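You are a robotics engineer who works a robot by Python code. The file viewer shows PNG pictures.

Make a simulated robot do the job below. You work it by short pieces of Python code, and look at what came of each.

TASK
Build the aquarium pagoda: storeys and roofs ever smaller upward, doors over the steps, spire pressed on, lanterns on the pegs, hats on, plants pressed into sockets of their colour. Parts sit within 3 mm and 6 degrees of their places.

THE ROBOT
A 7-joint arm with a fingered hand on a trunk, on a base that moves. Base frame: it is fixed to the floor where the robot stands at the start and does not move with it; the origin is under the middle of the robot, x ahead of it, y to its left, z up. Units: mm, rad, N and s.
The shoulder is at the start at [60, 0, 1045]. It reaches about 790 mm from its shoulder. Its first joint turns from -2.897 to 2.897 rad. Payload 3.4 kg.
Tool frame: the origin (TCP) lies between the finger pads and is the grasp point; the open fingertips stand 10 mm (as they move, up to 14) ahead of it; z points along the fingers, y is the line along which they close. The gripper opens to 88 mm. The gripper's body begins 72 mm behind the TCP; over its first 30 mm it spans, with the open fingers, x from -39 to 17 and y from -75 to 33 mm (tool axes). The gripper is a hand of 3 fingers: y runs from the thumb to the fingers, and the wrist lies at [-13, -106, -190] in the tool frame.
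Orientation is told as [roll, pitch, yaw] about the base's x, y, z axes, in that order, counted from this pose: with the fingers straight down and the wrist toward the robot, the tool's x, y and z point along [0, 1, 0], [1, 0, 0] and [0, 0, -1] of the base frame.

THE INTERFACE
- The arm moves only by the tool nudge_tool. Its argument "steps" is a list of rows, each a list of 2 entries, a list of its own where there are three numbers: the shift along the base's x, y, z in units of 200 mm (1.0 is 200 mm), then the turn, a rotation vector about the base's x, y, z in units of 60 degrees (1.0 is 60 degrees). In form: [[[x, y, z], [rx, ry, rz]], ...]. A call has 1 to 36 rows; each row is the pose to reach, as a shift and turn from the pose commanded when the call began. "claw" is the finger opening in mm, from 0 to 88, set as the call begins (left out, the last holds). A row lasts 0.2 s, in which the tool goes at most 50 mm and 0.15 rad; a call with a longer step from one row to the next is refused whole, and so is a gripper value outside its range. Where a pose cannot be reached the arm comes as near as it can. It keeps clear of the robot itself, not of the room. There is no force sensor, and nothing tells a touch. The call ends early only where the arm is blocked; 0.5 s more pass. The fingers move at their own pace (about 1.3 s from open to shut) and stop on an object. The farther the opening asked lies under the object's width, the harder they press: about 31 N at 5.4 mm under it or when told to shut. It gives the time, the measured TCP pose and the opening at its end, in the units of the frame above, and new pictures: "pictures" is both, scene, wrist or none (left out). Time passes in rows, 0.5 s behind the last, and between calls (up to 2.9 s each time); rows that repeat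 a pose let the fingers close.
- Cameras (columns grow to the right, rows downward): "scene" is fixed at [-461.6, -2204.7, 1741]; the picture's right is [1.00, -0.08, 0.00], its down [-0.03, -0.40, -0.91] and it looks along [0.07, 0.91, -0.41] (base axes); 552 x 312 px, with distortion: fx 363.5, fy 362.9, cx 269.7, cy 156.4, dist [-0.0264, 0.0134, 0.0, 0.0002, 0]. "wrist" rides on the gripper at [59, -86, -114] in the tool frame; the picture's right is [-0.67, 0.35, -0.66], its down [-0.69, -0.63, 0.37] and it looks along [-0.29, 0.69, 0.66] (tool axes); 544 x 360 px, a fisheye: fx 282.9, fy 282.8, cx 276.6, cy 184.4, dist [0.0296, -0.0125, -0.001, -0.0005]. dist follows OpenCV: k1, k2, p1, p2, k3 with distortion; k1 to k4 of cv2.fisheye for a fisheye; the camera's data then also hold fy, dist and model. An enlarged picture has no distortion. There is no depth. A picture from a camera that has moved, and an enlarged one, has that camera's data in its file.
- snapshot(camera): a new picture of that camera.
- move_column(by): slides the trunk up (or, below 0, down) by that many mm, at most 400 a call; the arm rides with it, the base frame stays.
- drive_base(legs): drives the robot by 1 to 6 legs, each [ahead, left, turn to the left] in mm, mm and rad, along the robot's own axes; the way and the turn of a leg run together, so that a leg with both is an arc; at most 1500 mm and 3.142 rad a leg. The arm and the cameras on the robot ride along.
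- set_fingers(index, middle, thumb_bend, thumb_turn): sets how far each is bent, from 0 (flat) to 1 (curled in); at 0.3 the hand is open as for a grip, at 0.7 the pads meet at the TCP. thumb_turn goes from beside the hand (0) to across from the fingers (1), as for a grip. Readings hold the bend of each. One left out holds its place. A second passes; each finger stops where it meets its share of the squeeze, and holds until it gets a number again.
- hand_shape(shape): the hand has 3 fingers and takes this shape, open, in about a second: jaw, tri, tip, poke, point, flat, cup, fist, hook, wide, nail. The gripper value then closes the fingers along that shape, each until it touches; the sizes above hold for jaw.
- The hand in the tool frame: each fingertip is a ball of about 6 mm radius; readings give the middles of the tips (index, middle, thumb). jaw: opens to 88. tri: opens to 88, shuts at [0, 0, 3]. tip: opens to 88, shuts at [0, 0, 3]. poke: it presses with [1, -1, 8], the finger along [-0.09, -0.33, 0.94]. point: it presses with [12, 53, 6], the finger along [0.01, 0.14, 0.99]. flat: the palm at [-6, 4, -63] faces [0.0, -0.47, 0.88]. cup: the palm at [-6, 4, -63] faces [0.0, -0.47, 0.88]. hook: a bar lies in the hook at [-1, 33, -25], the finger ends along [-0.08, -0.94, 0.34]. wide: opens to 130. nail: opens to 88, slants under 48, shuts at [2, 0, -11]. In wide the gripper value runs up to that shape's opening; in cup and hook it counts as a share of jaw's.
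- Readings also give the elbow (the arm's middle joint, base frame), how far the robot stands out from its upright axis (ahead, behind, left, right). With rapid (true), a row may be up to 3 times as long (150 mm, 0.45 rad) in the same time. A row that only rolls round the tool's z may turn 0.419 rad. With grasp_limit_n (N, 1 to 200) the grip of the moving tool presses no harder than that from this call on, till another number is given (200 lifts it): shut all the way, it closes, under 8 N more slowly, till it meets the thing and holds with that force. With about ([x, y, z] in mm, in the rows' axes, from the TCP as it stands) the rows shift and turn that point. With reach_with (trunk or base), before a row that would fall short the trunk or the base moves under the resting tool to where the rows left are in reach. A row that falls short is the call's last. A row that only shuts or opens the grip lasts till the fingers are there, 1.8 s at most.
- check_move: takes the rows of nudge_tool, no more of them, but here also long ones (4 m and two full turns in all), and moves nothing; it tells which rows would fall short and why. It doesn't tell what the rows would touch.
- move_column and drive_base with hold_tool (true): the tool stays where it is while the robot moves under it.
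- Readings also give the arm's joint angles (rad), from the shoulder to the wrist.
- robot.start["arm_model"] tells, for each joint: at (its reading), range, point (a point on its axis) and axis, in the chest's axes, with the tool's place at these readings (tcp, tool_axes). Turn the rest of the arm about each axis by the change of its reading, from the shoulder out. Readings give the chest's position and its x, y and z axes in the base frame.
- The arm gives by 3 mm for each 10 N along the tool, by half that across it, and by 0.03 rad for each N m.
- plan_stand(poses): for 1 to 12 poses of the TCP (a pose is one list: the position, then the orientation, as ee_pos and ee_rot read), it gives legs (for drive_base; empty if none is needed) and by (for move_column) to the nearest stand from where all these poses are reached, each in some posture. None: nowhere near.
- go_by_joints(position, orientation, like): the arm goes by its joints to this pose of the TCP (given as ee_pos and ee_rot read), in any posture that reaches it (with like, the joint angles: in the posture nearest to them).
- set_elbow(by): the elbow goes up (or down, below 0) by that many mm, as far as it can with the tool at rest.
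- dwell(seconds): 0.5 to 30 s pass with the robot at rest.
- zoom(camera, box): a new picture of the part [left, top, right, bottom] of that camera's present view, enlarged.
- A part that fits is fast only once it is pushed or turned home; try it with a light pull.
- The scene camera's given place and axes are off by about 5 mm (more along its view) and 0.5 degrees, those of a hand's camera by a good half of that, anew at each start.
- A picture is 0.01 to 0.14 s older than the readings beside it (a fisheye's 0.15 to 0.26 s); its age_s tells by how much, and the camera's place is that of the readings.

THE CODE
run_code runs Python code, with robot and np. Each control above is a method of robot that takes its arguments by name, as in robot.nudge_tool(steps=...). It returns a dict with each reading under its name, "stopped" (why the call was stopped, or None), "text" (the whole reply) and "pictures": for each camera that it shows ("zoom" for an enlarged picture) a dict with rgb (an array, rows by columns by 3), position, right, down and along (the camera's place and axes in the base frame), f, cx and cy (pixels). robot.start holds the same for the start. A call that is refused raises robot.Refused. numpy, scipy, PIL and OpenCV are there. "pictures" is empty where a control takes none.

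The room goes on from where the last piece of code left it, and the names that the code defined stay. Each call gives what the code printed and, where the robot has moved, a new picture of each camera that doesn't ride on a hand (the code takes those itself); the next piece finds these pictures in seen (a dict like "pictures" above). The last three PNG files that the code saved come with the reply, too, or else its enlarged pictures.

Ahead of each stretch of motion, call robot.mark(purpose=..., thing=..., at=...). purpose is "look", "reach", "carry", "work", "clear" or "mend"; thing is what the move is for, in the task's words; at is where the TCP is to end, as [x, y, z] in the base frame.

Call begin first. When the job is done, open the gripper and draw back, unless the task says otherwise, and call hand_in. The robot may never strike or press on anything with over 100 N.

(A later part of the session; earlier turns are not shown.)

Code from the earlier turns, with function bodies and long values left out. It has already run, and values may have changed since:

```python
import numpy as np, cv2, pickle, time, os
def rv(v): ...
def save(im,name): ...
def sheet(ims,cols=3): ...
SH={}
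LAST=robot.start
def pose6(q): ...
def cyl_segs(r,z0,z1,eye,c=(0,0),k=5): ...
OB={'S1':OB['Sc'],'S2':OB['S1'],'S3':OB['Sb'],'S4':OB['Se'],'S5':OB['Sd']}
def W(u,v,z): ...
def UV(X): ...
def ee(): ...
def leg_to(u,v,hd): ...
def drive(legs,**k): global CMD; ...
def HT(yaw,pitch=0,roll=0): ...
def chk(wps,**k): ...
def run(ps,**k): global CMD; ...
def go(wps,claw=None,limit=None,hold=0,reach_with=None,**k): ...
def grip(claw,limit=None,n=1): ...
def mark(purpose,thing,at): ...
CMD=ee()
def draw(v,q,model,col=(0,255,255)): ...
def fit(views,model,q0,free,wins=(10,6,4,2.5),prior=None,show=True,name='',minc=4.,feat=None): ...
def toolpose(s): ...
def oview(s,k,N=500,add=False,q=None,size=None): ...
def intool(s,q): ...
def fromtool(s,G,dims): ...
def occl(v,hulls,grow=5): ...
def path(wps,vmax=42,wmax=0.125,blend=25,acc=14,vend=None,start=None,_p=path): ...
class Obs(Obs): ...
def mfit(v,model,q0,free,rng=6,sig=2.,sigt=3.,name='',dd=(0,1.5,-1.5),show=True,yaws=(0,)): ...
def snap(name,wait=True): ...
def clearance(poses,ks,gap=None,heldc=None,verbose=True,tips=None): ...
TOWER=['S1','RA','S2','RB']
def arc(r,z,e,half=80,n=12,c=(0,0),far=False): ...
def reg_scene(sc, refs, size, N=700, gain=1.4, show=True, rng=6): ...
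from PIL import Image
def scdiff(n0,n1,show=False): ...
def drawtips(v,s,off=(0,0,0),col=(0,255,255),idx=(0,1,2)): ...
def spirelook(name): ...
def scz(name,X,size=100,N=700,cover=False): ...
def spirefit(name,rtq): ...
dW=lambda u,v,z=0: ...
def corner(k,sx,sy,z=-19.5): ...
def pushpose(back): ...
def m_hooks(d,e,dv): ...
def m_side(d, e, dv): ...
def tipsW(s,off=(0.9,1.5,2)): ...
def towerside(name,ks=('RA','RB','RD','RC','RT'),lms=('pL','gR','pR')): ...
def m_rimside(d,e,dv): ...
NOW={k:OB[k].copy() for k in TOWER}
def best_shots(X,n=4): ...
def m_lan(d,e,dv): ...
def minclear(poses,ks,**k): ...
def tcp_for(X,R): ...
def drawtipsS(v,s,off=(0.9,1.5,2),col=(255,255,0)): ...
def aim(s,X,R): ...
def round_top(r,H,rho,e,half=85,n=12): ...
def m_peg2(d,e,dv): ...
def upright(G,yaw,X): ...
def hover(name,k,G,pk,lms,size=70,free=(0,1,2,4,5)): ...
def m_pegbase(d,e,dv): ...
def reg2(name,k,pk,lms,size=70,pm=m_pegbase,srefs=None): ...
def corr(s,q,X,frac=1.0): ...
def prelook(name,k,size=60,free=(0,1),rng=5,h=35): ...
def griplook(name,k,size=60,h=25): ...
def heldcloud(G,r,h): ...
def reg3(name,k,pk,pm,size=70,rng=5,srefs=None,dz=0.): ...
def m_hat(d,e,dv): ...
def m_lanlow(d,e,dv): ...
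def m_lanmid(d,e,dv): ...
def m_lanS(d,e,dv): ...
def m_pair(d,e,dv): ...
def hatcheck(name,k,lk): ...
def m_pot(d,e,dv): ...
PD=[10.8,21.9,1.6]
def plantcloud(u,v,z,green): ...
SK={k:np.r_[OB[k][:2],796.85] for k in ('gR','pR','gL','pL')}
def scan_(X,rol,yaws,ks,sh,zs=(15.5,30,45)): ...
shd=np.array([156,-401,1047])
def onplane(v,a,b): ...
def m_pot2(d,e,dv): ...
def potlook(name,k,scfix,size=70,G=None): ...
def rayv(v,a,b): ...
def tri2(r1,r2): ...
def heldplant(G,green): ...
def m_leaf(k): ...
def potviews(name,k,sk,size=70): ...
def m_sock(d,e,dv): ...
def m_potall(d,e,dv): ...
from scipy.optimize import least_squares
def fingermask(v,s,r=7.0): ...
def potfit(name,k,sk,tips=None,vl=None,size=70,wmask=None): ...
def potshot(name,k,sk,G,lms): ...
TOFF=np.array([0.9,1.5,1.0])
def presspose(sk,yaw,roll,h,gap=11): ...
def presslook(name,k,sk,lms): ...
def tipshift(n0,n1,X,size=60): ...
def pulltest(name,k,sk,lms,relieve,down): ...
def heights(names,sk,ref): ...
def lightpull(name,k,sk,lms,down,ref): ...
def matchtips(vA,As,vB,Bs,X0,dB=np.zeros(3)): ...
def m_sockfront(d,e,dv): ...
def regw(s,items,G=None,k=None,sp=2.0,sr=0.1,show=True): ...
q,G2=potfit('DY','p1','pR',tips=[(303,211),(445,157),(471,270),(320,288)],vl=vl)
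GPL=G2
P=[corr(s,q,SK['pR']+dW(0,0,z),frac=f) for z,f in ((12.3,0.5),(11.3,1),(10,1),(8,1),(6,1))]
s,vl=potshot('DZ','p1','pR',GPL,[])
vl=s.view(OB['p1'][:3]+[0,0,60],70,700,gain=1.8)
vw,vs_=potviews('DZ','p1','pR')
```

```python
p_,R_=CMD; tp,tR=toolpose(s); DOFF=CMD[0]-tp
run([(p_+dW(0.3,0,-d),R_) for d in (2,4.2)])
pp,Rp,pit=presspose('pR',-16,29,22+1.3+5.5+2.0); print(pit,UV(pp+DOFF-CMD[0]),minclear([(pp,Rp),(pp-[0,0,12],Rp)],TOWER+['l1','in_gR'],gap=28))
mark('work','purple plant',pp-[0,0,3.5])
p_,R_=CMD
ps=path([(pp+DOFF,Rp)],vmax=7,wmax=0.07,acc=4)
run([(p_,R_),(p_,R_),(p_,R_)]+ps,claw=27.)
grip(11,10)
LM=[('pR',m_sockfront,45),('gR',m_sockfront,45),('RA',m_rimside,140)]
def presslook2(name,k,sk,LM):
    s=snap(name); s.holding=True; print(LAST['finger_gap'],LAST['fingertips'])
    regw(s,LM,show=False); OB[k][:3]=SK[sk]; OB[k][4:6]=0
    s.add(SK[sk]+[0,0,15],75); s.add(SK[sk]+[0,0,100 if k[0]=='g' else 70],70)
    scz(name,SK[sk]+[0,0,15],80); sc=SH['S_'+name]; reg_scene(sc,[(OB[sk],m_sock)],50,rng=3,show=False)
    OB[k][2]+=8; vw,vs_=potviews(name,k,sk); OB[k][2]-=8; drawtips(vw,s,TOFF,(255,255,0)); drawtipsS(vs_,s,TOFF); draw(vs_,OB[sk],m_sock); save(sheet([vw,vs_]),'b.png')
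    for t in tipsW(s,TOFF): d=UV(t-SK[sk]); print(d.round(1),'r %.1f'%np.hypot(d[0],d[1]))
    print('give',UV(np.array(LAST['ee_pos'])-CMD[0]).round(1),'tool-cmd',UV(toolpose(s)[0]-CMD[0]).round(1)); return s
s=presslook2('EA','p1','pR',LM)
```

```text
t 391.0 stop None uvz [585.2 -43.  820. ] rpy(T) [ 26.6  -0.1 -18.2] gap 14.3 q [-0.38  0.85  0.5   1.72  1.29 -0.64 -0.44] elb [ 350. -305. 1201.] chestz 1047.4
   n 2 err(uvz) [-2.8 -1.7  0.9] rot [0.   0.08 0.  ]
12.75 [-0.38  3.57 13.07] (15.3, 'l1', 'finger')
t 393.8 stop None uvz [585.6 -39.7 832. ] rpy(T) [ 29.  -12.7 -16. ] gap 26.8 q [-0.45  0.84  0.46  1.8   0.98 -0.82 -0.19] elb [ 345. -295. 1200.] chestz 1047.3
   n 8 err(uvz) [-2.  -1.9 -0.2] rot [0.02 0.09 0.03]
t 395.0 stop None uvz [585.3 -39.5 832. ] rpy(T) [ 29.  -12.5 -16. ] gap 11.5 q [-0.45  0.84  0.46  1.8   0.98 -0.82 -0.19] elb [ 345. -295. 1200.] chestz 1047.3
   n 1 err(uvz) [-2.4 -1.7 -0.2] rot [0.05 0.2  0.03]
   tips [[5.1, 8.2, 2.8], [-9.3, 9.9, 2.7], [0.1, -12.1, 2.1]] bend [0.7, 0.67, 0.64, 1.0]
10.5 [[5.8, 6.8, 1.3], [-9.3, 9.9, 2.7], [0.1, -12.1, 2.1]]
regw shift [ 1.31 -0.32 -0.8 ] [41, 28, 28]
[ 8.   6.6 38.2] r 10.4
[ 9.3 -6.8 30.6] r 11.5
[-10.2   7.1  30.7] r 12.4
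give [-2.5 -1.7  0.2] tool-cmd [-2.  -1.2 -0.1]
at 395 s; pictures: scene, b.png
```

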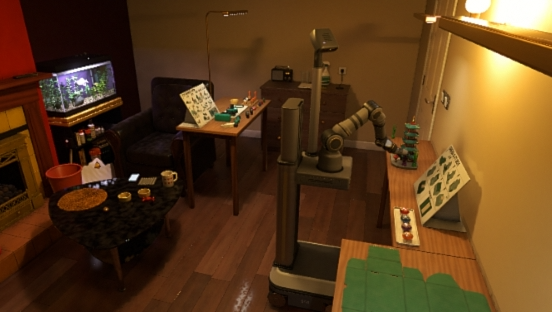

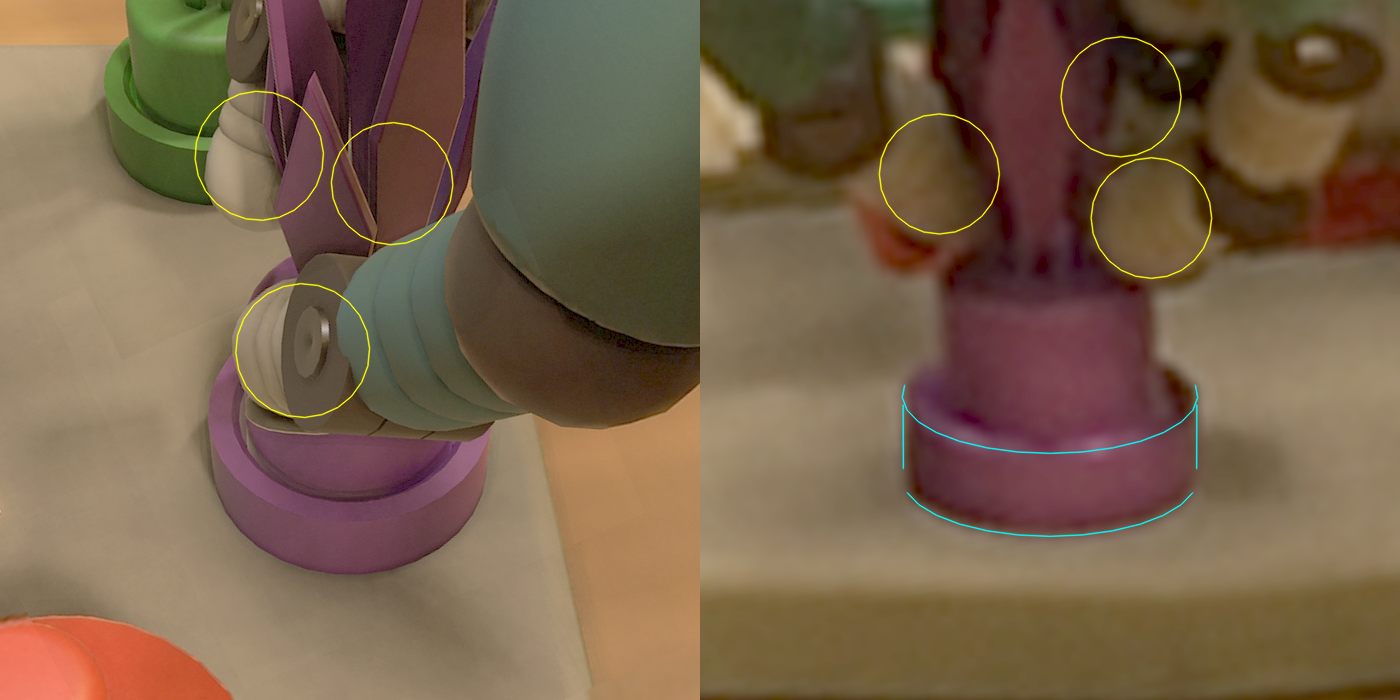

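```python
def presshome(names,k,sk,LM,thing,dxy=(0,0),depth=8.5):
    p_,R_=CMD
    mark('work',thing,p_-[0,0,depth])
    run([(p_+dW(*dxy)-[0,0,d*depth/8.5],R_) for d in (2,4,5.8,7.3,8.5)])
    presslook2(names[1],k,sk,LM)
    p_,R_=CMD
    run([(p_+[0,0,d*depth/8.5],R_) for d in (3,6,8)])
    grip(28)
    s=presslook2(names[2],k,sk,LM)
    heights(names,sk,names[0]); return s
s=presshome(['EA','EB','EC'],'p1','pR',LM,'purple plant',(0.3,-0.2))
```

```text
t 396.7 stop None uvz [585.8 -40.4 831. ] rpy(T) [ 29.2 -12.7 -16. ] gap 10.5 q [-0.45  0.86  0.45  1.8   0.97 -0.82 -0.18] elb [ 345. -291. 1198.] chestz 1049.8
   n 5 err(uvz) [-2.2 -2.4  7.3] rot [0.18 0.04 0.01]
10.6 [[5.3, 8.8, 3.6], [-8.7, 10.1, 3.1], [1.5, -11.5, 1.3]]
regw shift [0.41 1.65 0.64] [37, 30, 25]
[10.2  6.1 34.3] r 11.9
[ 9.3 -6.7 28.5] r 11.4
[-10.1   7.3  30. ] r 12.5
give [-2.2 -2.6  7.1] tool-cmd [-2.6 -1.5  6.3]
t 398.1 stop None uvz [586.4 -39.2 831.7] rpy(T) [ 29.  -12.6 -15.9] gap 10.0 q [-0.45  0.85  0.45  1.8   0.98 -0.82 -0.19] elb [ 345. -294. 1198.] chestz 1047.5
   n 3 err(uvz) [-1.5 -1.2  0. ] rot [0.03 0.14 0.09]
t 399.5 stop None uvz [586.3 -39.4 832.2] rpy(T) [ 29.  -12.7 -15.9] gap 26.9 q [-0.45  0.84  0.45  1.8   0.98 -0.82 -0.18] elb [ 344. -296. 1200.] chestz 1047.7
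   n 1 err(uvz) [-1.7 -1.4  0.5] rot [0.   0.03 0.09]
   tips [[4.1, 20.1, 2.8], [-8.8, 19.9, 2.8], [-0.2, -21.3, 3.3]] bend [0.58, 0.57, 0.58, 1.0]
26.9 [[4.1, 20.1, 2.8], [-8.8, 19.9, 2.8], [-0.2, -21.3, 3.3]]
regw shift [ 0.27  0.32 -1.13] [29, 32, 29]
[21.4  1.5 38.4] r 21.4
[19.4 -9.7 32.3] r 21.7
[-17.9   9.1  26.8] r 20.1
give [-1.7 -1.4  0.4] tool-cmd [-1.6 -1.7 -0.3]
at 400 s; pictures: scene, b.png, a.png
```

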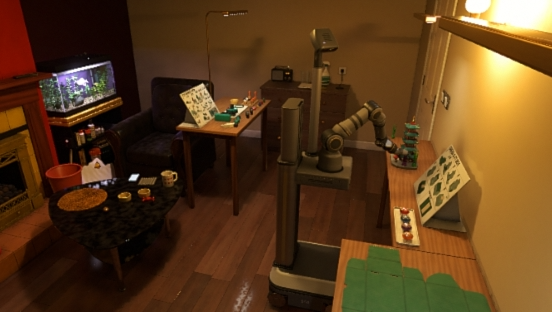

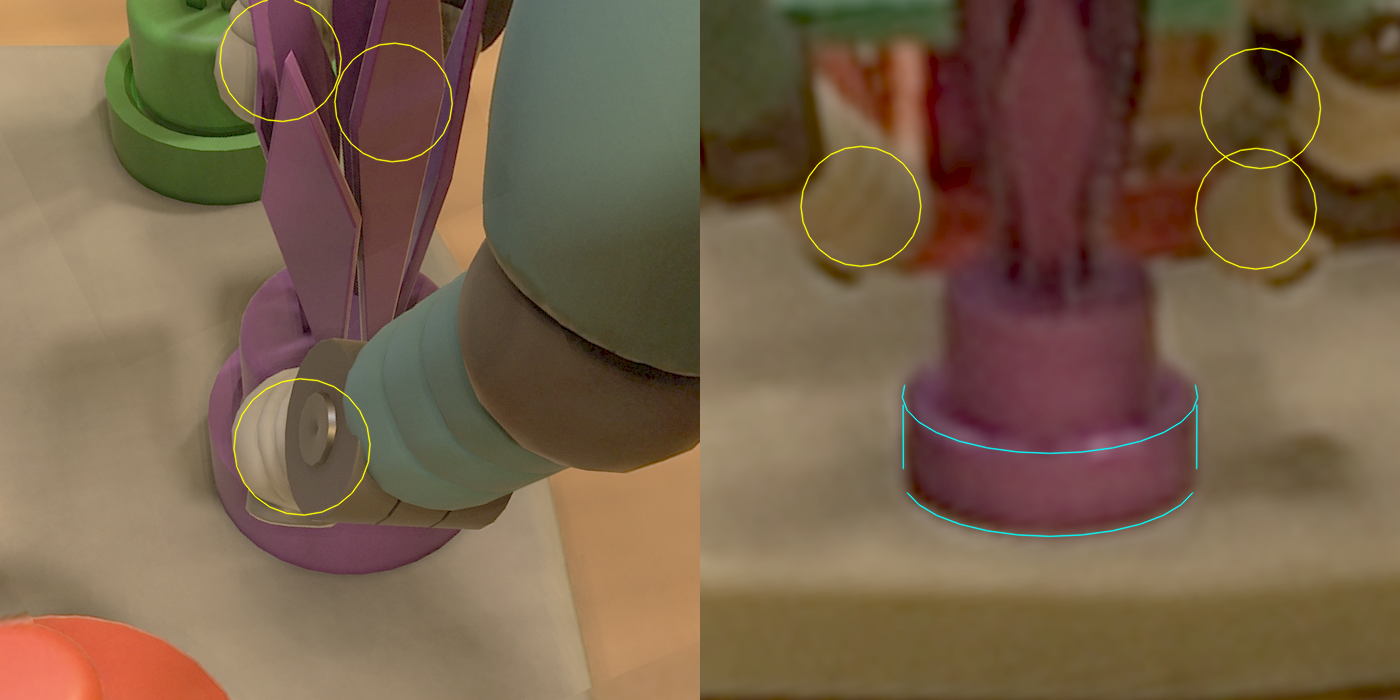

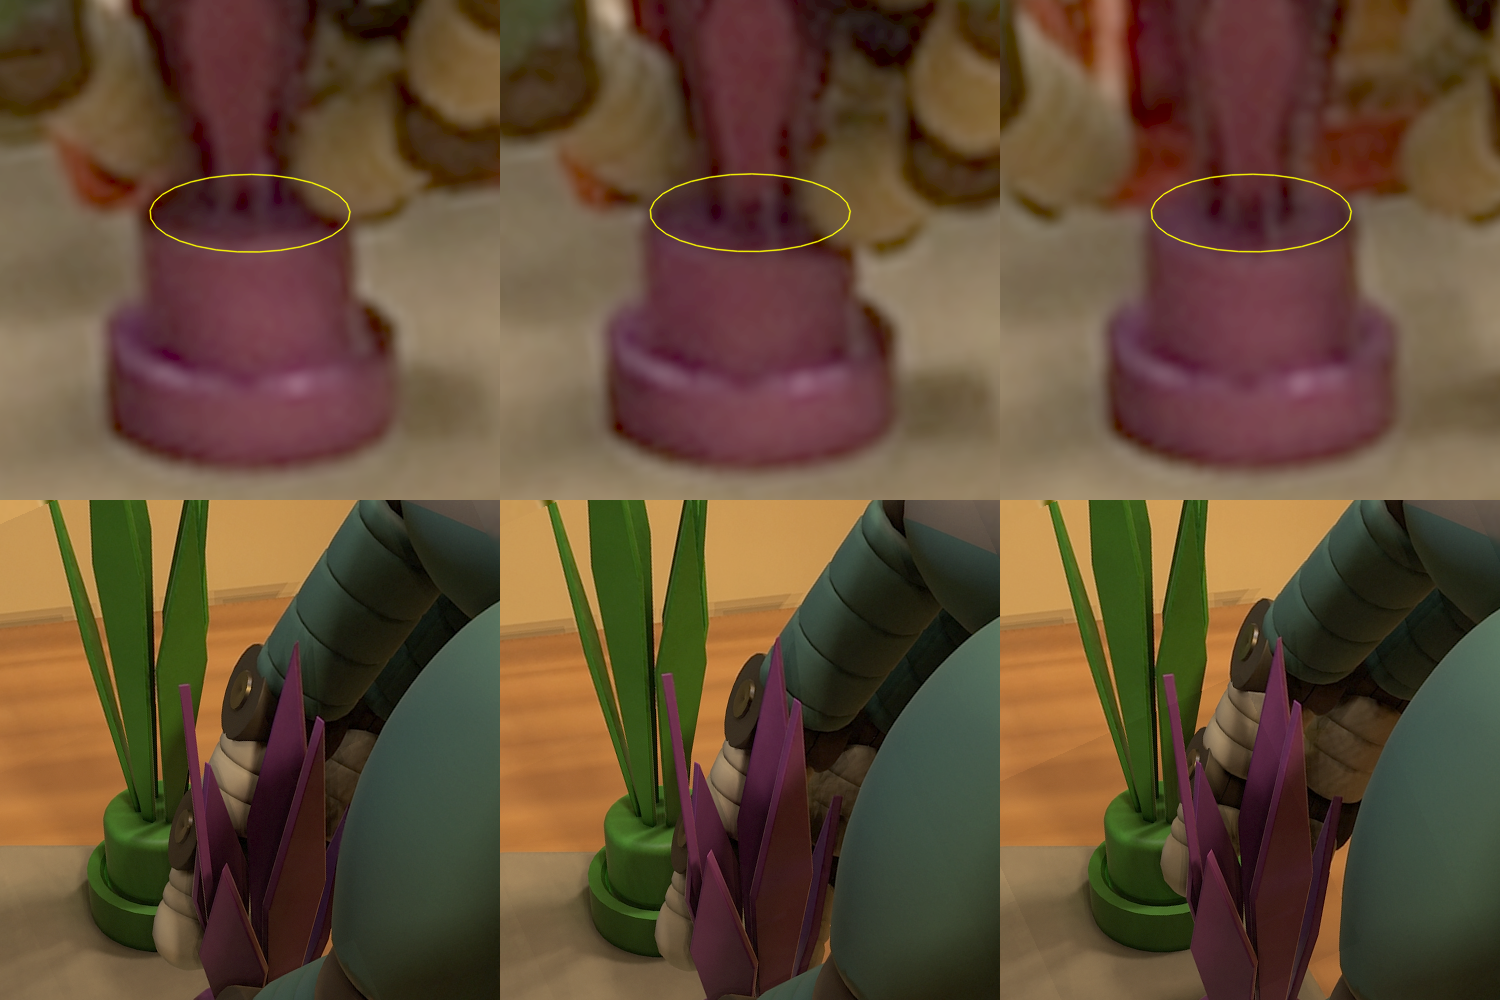

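```python
def lightpull2(name,k,sk,LM,down,ref,thing,dxy=(0,0)):
    p_,R_=CMD
    mark('work',thing,p_-[0,0,down-2])
    run([(p_+dW(*dxy,-down)*f,R_) for f in (0.25,0.65,1)])
    grip(18,1)
    s0=presslook2(name+'a',k,sk,LM)
    p_,R_=CMD
    run([(p_+[0,0,d],R_) for d in (1,2)])
    s1=presslook2(name+'b',k,sk,LM)
    print('hand rose',(toolpose(s1)[0]-toolpose(s0)[0])[2].round(2))
    heights([ref,name+'a',name+'b'],sk,ref)
lightpull2('ED','p1','pR',LM,11.2,'EC','purple plant',(-0.6,0.2))
```

```text
t 401.0 stop None uvz [585.5 -38.3 821.1] rpy(T) [ 29.  -12.7 -15.9] gap 26.9 q [-0.46  0.88  0.45  1.79  0.95 -0.83 -0.16] elb [ 347. -294. 1191.] chestz 1047.7
   n 3 err(uvz) [-1.9 -0.5  0.6] rot [0.   0.03 0.09]
t 402.0 stop None uvz [585.4 -38.2 821.3] rpy(T) [ 29.  -12.7 -15.9] gap 18.3 q [-0.46  0.88  0.45  1.79  0.95 -0.83 -0.16] elb [ 351. -287. 1194.] chestz 1047.7
   n 1 err(uvz) [-1.9 -0.4  0.8] rot [0.   0.03 0.09]
   tips [[4.6, 15.0, 3.0], [-9.1, 15.1, 3.1], [-0.2, -17.2, 3.6]] bend [0.62, 0.62, 0.62, 1.0]
19.6 [[4.6, 15.0, 3.0], [-9.1, 15.1, 3.1], [-0.1, -16.1, 1.9]]
regw shift [ 1.28 12.66 -1.91] [8, 20, 20]
[15.5  6.9 26.7] r 16.9
[13.2 -5.3 20.8] r 14.3
[-14.5  11.5  18.3] r 18.5
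give [-2.  -0.3  0.7] tool-cmd [-2.3  2.2  0.3]
t 403.3 stop None uvz [586.2 -39.2 822.1] rpy(T) [ 29.  -12.7 -15.9] gap 19.7 q [-0.46  0.87  0.45  1.79  0.96 -0.83 -0.17] elb [ 345. -292. 1194.] chestz 1047.7
   n 2 err(uvz) [-1.2 -1.4 -0.4] rot [0.   0.03 0.09]
17.4 [[4.6, 15.0, 3.0], [-9.1, 15.1, 3.1], [-0.5, -16.2, 3.2]]
regw shift [0.37 3.16 2.91] [21, 26, 23]
[14.4  4.8 30.4] r 15.2
[12.6 -7.2 24.1] r 14.5
[-15.5   8.7  21.2] r 17.8
give [-1.4 -1.4 -0.2] tool-cmd [-3.3 -0.5  2.2]
hand rose 3.86
at 404 s; pictures: scene, b.png, a.png
```

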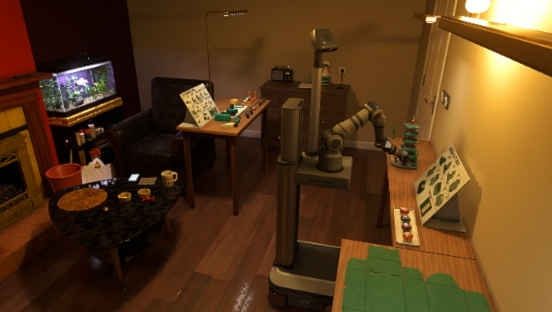

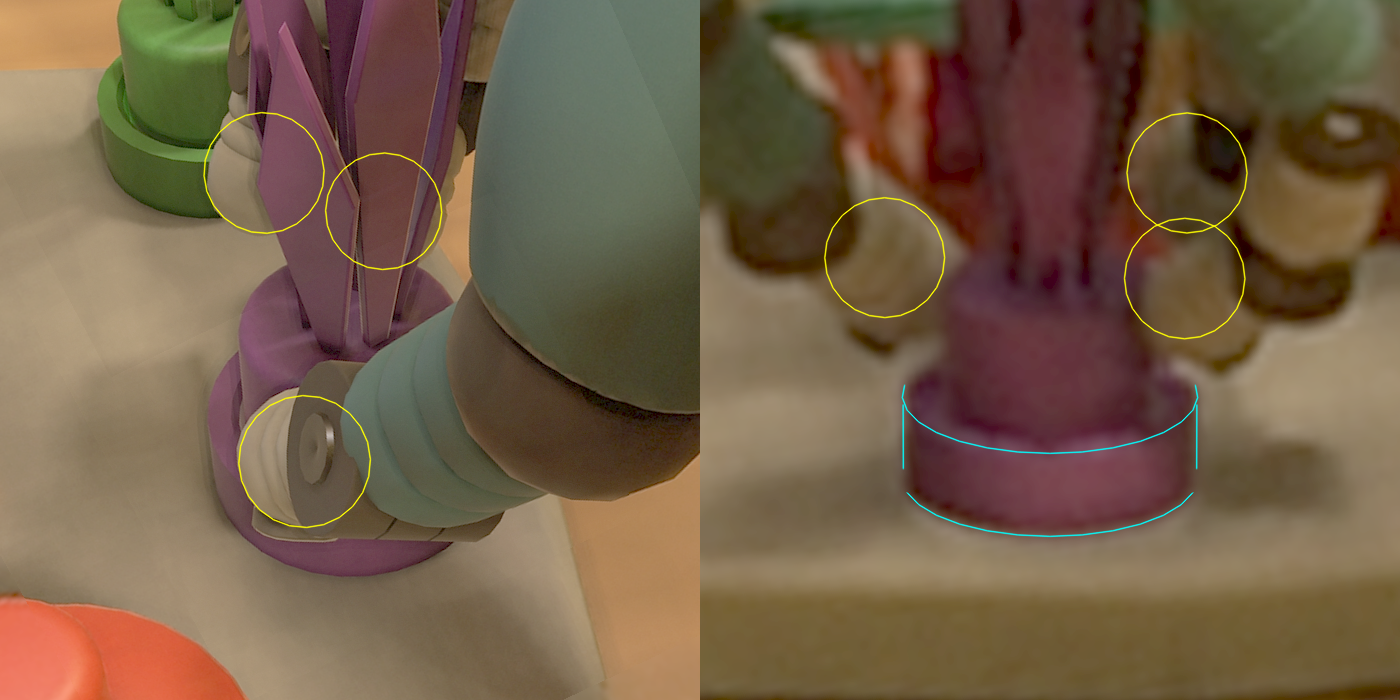

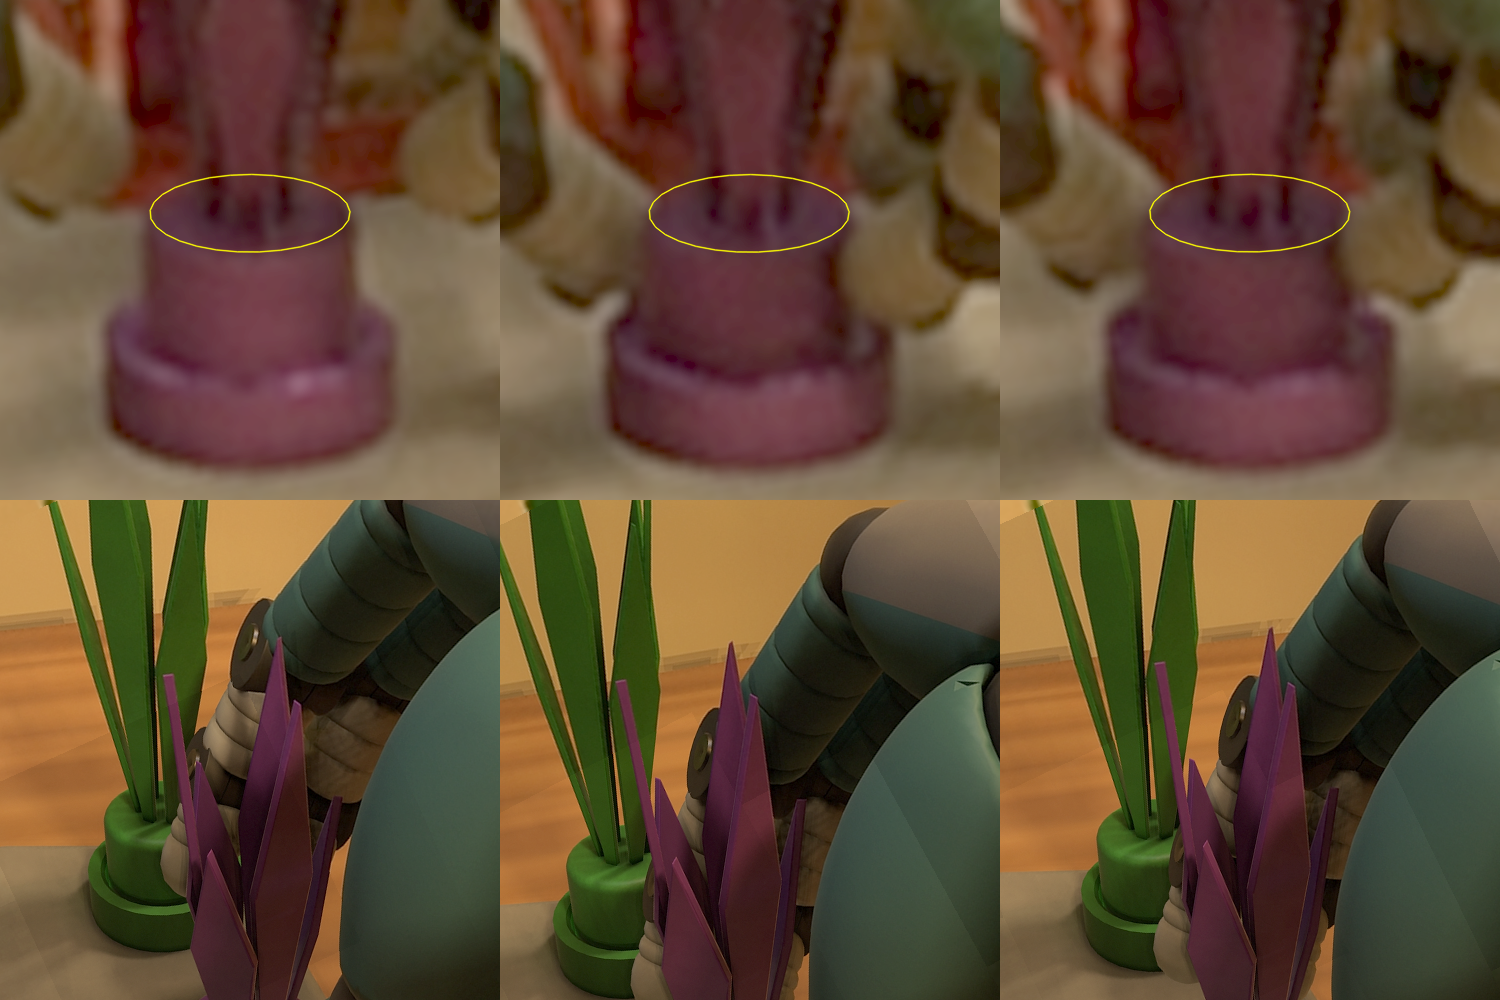

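```python
RP=HT(30,0,-35); XP=OB['p2'][:3]+dW(0.5,0,15.8); pgr=tcp_for(XP,RP)
p_,R_=CMD
wps=[(p_+dW(-14,-40,28),R_),(W(590,-170,880),HT(2,5,3)),(W(665,-175,880),HT(24,0,-28)),(pgr-RP[:,2]*60,RP),(pgr-RP[:,2]*26,RP)]
ps=path(wps,blend=25); print(len(ps),[round(np.linalg.norm(UV(p+R@[-13,-106,-190])-shd)) for p,R in ps])
clearance(ps,TOWER+['board','in_gR','in_pR','p2','l1'],gap=36)
for d in (26,13,0): print(d,clearance([(pgr-RP[:,2]*d,RP)],['p2','board'],gap=36,verbose=False))
chk(wps+[(pgr,RP)])
```

```text
16 [403, 381, 367, 366, 367, 371, 383, 400, 416, 431, 446, 457, 462, 465, 466, 467]
clear: {'in_pR': (7.9, 'finger', 0), 'p2': (11.6, 'finger', 15), 'in_gR': (20.5, 'finger', 0), 'l1': (20.6, 'finger', 0), 'table': (28.9, 'finger', 15), 'RA': (31.3, 'finger', 0)}
26 {'p2': (11.6, 'finger', 0), 'board': (51.9, 'finger', 0), 'wall': (83.2, 'finger', 0), 'table': (28.9, 'finger', 0)}
13 {'p2': (9.0, 'finger', 0), 'board': (46.1, 'finger', 0), 'wall': (79.4, 'finger', 0), 'table': (18.3, 'finger', 0)}
0 {'p2': (7.3, 'finger', 0), 'board': (35.8, 'finger', 0), 'wall': (75.7, 'finger', 0), 'table': (7.6, 'finger', 0)}
17 rows: every row is in reach
fingertips at the last pose, as now bent (base frame): [[603.0, -427.0, 793.0], [606.0, -438.0, 801.0], [574.0, -437.0, 796.0]]
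at 404 s; pictures: scene
```

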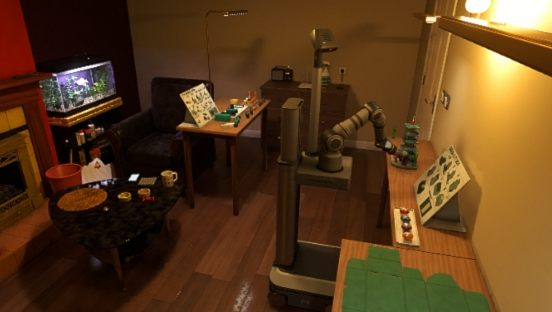

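```python
mark('clear','purple plant',wps[0][0])
grip(35,10)
mark('reach','purple plant',pgr)
go(wps,blend=25,acc=9)
s,q=prelook('EE','p2',size=70,h=30,rng=6)
s.add(q[:3]+[0,0,55],120); vA=s.view(q[:3]+[0,0,45],130,700,gain=1.4); vB=SH['DH'].view(q[:3]+[0,0,45],130,700,gain=1.4); vC=SH['AP'].view(q[:3]+[0,0,45],130,700,gain=1.4)
for v in (vB,vC): draw(v,q,m_pot)
save(sheet([vA,vB,vC],cols=2),'b.png')
```

```text
t 404.6 stop None uvz [586.4 -39.4 822.3] rpy(T) [ 29.  -12.7 -15.9] gap 35.0 q [-0.46  0.87  0.45  1.79  0.96 -0.83 -0.17] elb [ 345. -292. 1194.] chestz 1047.7
   n 1 err(uvz) [-1.  -1.6 -0.2] rot [0.   0.03 0.09]
   tips [[5.7, 22.6, 2.5], [-8.4, 23.6, 2.5], [0.8, -24.4, 1.9]] bend [0.54, 0.54, 0.55, 1.0]
t 408.6 stop None uvz [ 691.  -198.5  819.7] rpy(T) [-35.1   0.3  29.8] gap 34.6 q [-0.36  0.9   0.23  1.51  1.46 -0.6  -1.99] elb [ 367. -314. 1185.] chestz 1047.7
   n 18 err(uvz) [-3.  -2.1 -0.1] rot [-0.25  0.19 -0.19]
EE:p2 uvz [ 703.33 -211.73  779.4 ] yawT 19.50 [0. 0.]  inl 25/36 med 0.30
scene reg med 0.46 n 8
tool-cmd [-1.75 -3.54  0.07]
at 409 s; pictures: scene, a.png, b.png
```

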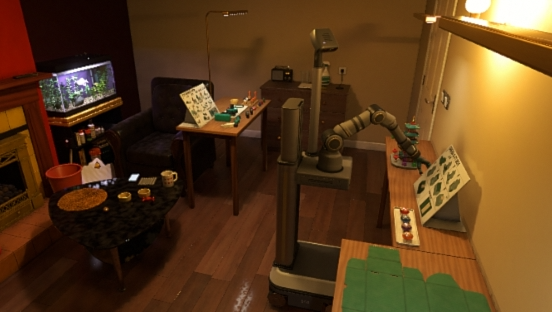

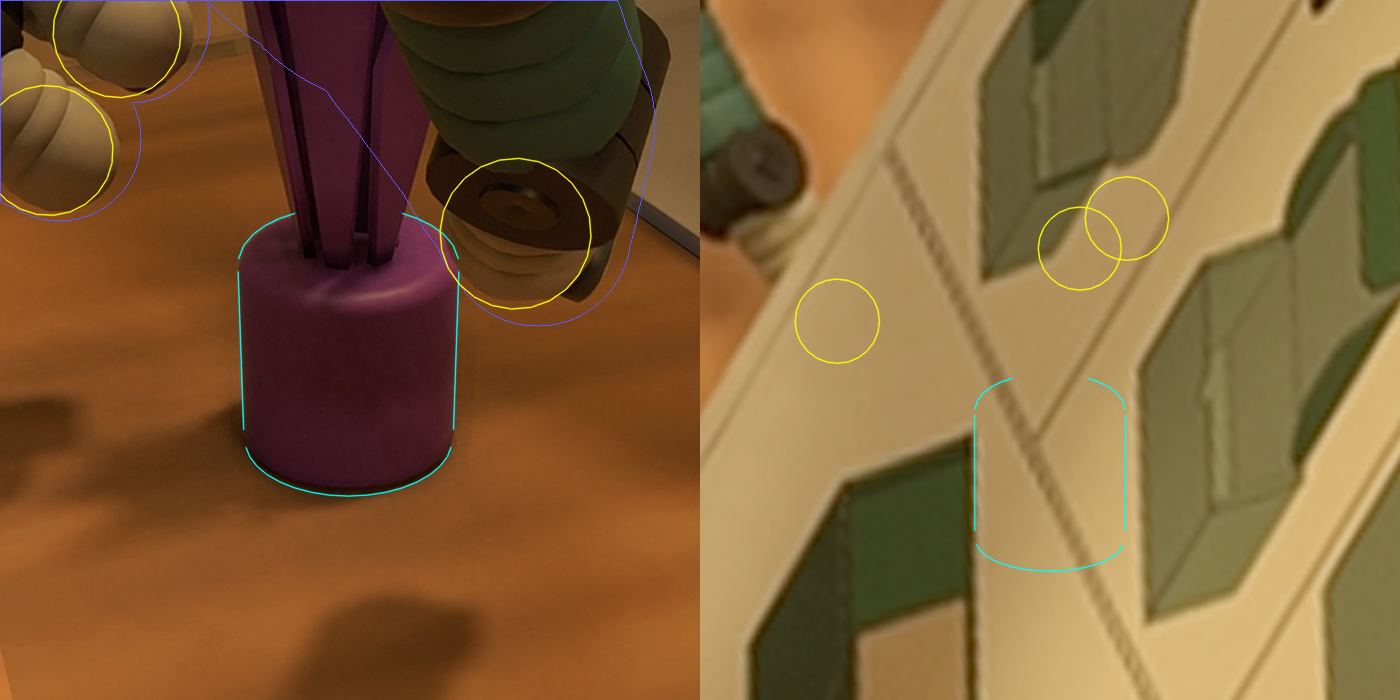

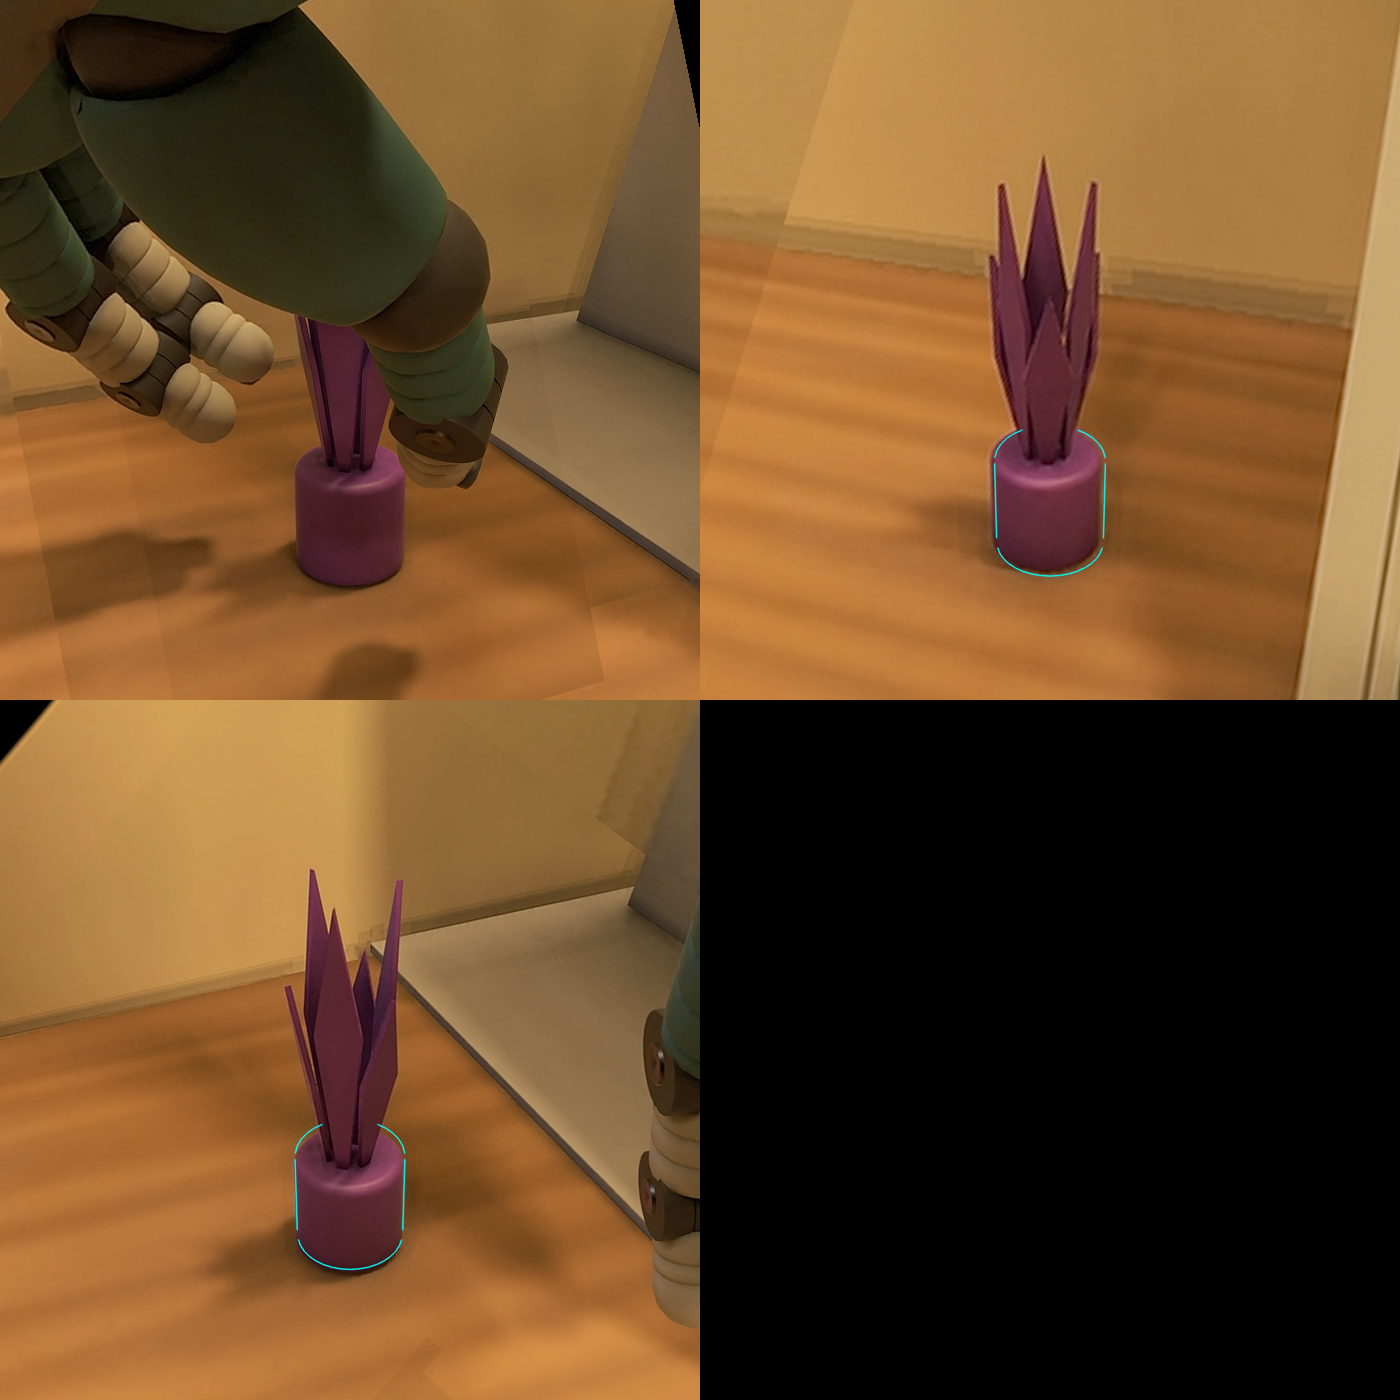

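```python
OB['p2']=q.copy()
v=oview(s,'p2',800,size=50); occl(v,[]); qa,O=fit([v],m_pot,q.copy(),[0,1,2],wins=(6,4,2.5),show=False); print('z free',UV(qa).round(2),np.median(abs(O[0].res(qa))).round(2))
qb,O=fit([v],m_pot,q.copy(),[0,1,6,7],wins=(6,4,2.5),show=False); print('dims free',UV(qb).round(2),qb[6:].round(2),np.median(abs(O[0].res(qb))).round(2))
XP=q[:3]+[0,0,16.0]; pl=aim(s,XP,RP); print(UV(pl-CMD[0]))
mark('reach','purple plant',pl)
go([(pl-RP[:,2]*10,RP),(pl,RP)],vmax=9,acc=5,blend=4)
s=snap('EF'); v=oview(s,'p2',700,add=True,size=70); occl(v,[]); q=mfit(v,m_pot,OB['p2'].copy(),[0,1,2],rng=3,sig=0.7,name='p2'); drawtips(v,s,TOFF,(255,255,0))
for t in tipsW(s,TOFF): print(UV(t-q[:3]).round(1))
tp,tR=toolpose(s); g=tR.T@(q[:3]+[0,0,16.0]-tp); print('pot axis at grip height in tool',g.round(2)); save(sheet([v]),'a.png')
```

```text
z free [ 703.53 -211.84  779.3 ] 0.33
dims free [ 703.44 -211.81  779.4 ] [10.8  21.56  1.6 ] 0.62
[  9.53  -9.61 -21.17]
t 410.5 stop None uvz [ 702.4 -207.2  799. ] rpy(T) [-35.1   0.2  29.8] gap 34.6 q [-0.35  0.96  0.2   1.47  1.41 -0.57 -1.95] elb [ 374. -313. 1172.] chestz 1047.7
   n 5 err(uvz) [-1.1 -1.2  0.4] rot [-0.19  0.09 -0.19]
p2 uvz [ 704.3  -210.77  779.26] yawT 19.50 [0. 0.]  inl 27/31 med 0.21
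[18.6 17.4 12.8]
[23.7  8.2 21.1]
[-21.9  -8.8  16.5]
pot axis at grip height in tool [-0.71  0.49  5.12]
at 411 s; pictures: scene, a.png
```

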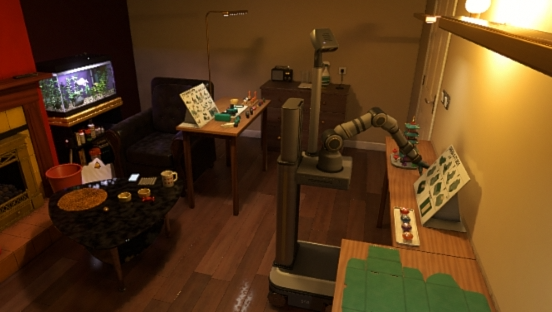

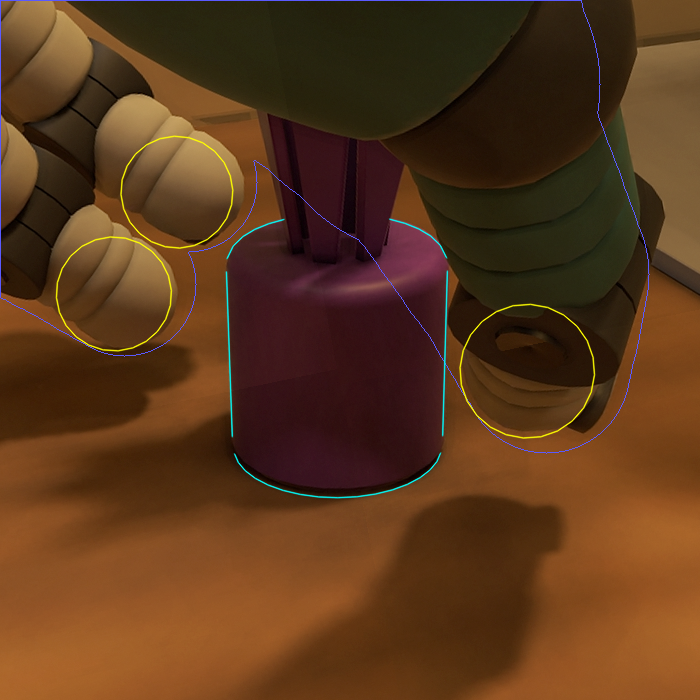

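```python
OB['p2']=q.copy(); p_,R_=CMD; xh=R_[:,0]*[1,1,0]; xh/=np.linalg.norm(xh)
run([(p_-xh*0.7-[0,0,1.4],R_)])
grip(17,10)
def m_potlow(d,e,dv):
    r,H,rho=d[:3]; top=round_top(r,H,rho,e,half=90,n=18); top=top[:5]+top[-5:]
    return arc(r-0.15,0.1,e,80,16)+cyl_segs(r,1.5,H-rho-0.5,e,k=9)+top
def potheld(name,k,G=None,wait=True,size=60,sig=0.7):
    s=snap(name,wait); s.holding=True; print(LAST['finger_gap'],LAST['fingertips'])
    if G is not None: OB[k]=fromtool(s,G,PD)
    s.add(OB[k][:3]+[0,0,10],size*1.1)
    v=s.view(OB[k][:3]+[0,0,10],size,700,gain=2.0); v.mask=np.zeros((700,700),bool)
    q=mfit(v,m_potlow,OB[k].copy(),[0,1,2,4,5],rng=3,sig=sig,sigt=5,name=k); OB[k]=q; drawtips(v,s,TOFF,(255,255,0))
    G2=intool(s,q); p,R=pose6(q); print('lean',np.degrees(UV(R[:,2])[:2]).round(1),'base in tool',G2[0].round(2),'axis in tool',G2[1][:,2].round(3)); return s,v,q,G2
s,v,q,GPL=potheld('EG','p2'); save(sheet([v]),'a.png')
```

```text
t 411.4 stop None uvz [ 702.8 -207.9  798.2] rpy(T) [-35.1   0.2  29.8] gap 34.6 q [-0.35  0.96  0.2   1.47  1.41 -0.57 -1.95] elb [ 369. -314. 1171.] chestz 1047.7
   n 1 err(uvz) [-1.  -1.3  1. ] rot [-0.19  0.09 -0.19]
t 413.0 stop None uvz [ 700.9 -207.3  797.6] rpy(T) [-35.1   0.2  29.9] gap 16.9 q [-0.35  0.96  0.2   1.47  1.41 -0.57 -1.95] elb [ 373. -311. 1170.] chestz 1047.7
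   n 1 err(uvz) [-2.9 -0.7  0.4] rot [-0.19  0.09 -0.07]
   tips [[4.2, 12.7, 3.8], [-10.6, 15.3, 3.0], [-0.2, -14.7, 1.6]] bend [0.63, 0.63, 0.62, 1.0]
18.2 [[5.3, 13.9, 3.4], [-10.6, 15.3, 3.0], [0.2, -15.9, 2.6]]
p2 uvz [ 705.03 -211.65  778.24] yawT 19.50 [1.11 4.05]  inl 28/44 med 0.36
lean [4.2 0.3] base in tool [ 7.2   1.8  18.54] axis in tool [-0.6   0.06 -0.8 ]
at 414 s; pictures: scene, a.png
```

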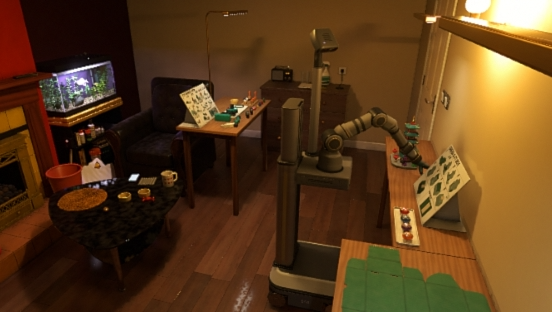

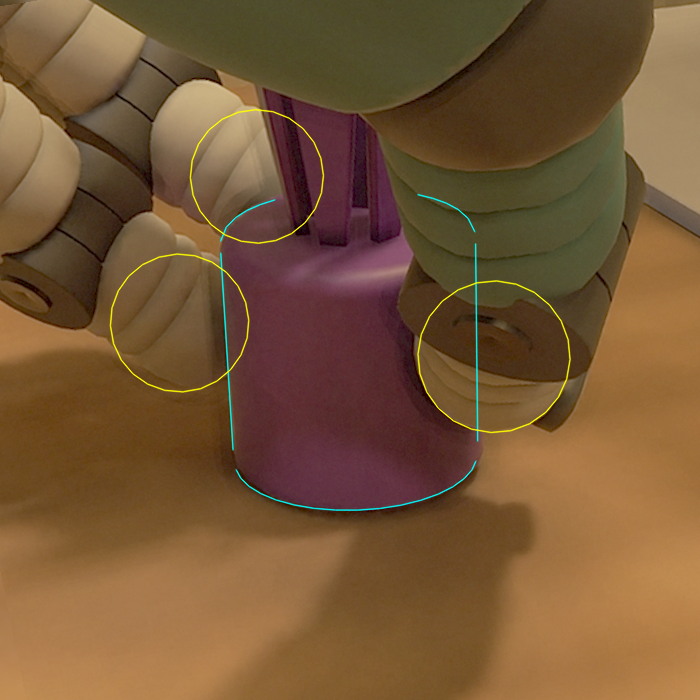

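```python
p_,R_=CMD; RT_=HT(8,0,-35)
wps=[(p_+dW(-5,5,32),R_),(W(625,-195,868),HT(24,0,-35)),(W(520,-250,888),HT(12,0,-35)),(W(458,-295,890),RT_)]
ps=path(wps,blend=25); print(len(ps),[round(np.linalg.norm(UV(p+R@[-13,-106,-190])-shd)) for p,R in ps])
hc=heldplant(GPL,False)
clearance(ps,TOWER+['board','in_gR','in_pR','l1'],gap=17,heldc=hc)
clearance([(W(458+4*f,-295+531*f,890),RT_) for f in np.linspace(0,1,25)],TOWER+['in_gR','in_pR','l1','l2','g2'],gap=17,heldc=hc)
chk(wps)
```

```text
11 [471, 460, 437, 413, 384, 355, 326, 297, 277, 266, 263]
clear: {'table': (10.3, 'held', 0)}
clear: {}
11 rows: every row is in reach
fingertips at the last pose, as now bent (base frame): [[345.0, -432.0, 885.0], [343.0, -444.0, 893.0], [315.0, -429.0, 888.0]]
at 414 s; pictures: scene
```

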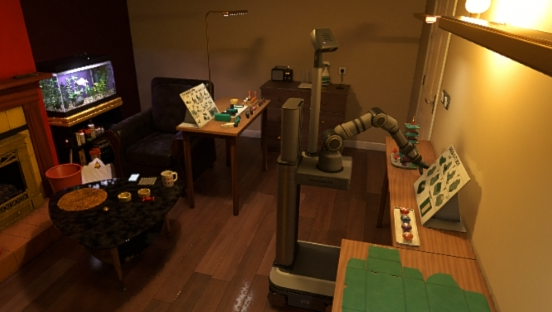

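```python
print(sorted({tuple(UV(np.r_[s_.rd['robot x, y, heading'][:2],0])[:2].round(-1)) for s_ in SH.values() if 'robot x, y, heading' in s_.rd}))
mark('carry','purple plant',SK['pL']+[0,0,24])
go(wps,blend=25,acc=8,vmax=40)
lg=leg_to(100,130,0.5); print(lg)
drive([lg]); CURSTAND=8
shd=UV(np.array(LAST['chest position']))+[60,0,0]; print(shd)
s,v,q,G2=potheld('EH','p2',GPL,wait=False); save(sheet([v]),'a.png')
r=robot.snapshot(camera='wrist'); Image.fromarray(r['pictures']['wrist']['rgb']).resize((1088,720)).save('b.png')
```

```text
[(np.float64(-0.0), np.float64(0.0)), (np.float64(90.0), np.float64(-40.0)), (np.float64(100.0), np.float64(-400.0)), (np.float64(160.0), np.float64(-30.0)), (np.float64(170.0), np.float64(-570.0)), (np.float64(170.0), np.float64(-550.0)), (np.float64(170.0), np.float64(-20.0)), (np.float64(170.0), np.float64(130.0))]
t 416.7 stop None uvz [ 456.9 -296.3  890.4] rpy(T) [-35.    0.    7.8] gap 16.9 q [-0.44  0.15  0.36  2.46  1.77 -0.89 -1.57] elb [ 218. -360. 1304.] chestz 1048.3
   n 13 err(uvz) [-1.1 -1.3  0.4] rot [ 0.05  0.01 -0.19]
[8.461521702169273, 531.4143095098343, -0.0006125578789226149]
t 419.6 stop None uvz [459.4 236.5 890.2] rpy(T) [-35.   -0.1   8. ] gap 16.1 q [-0.43  0.14  0.36  2.46  1.77 -0.89 -1.57] elb [ 217.  170. 1304.] chestz 1049.1
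stand [102.24 128.29] 0.47780120165666773
[ 160.08  132.3  1049.1 ]
16.1 [[4.3, 14.5, 3.7], [-9.4, 13.9, 4.7], [0.4, -16.8, 2.7]]
p2 uvz [462.11 227.75 871.12] yawT -2.31 [-6.36  0.1 ]  inl 21/44 med 0.53
lean [0.4 6.3] base in tool [ 5.35  2.   20.71] axis in tool [-0.48  0.02 -0.88]
at 420 s; pictures: scene, a.png, b.png
```

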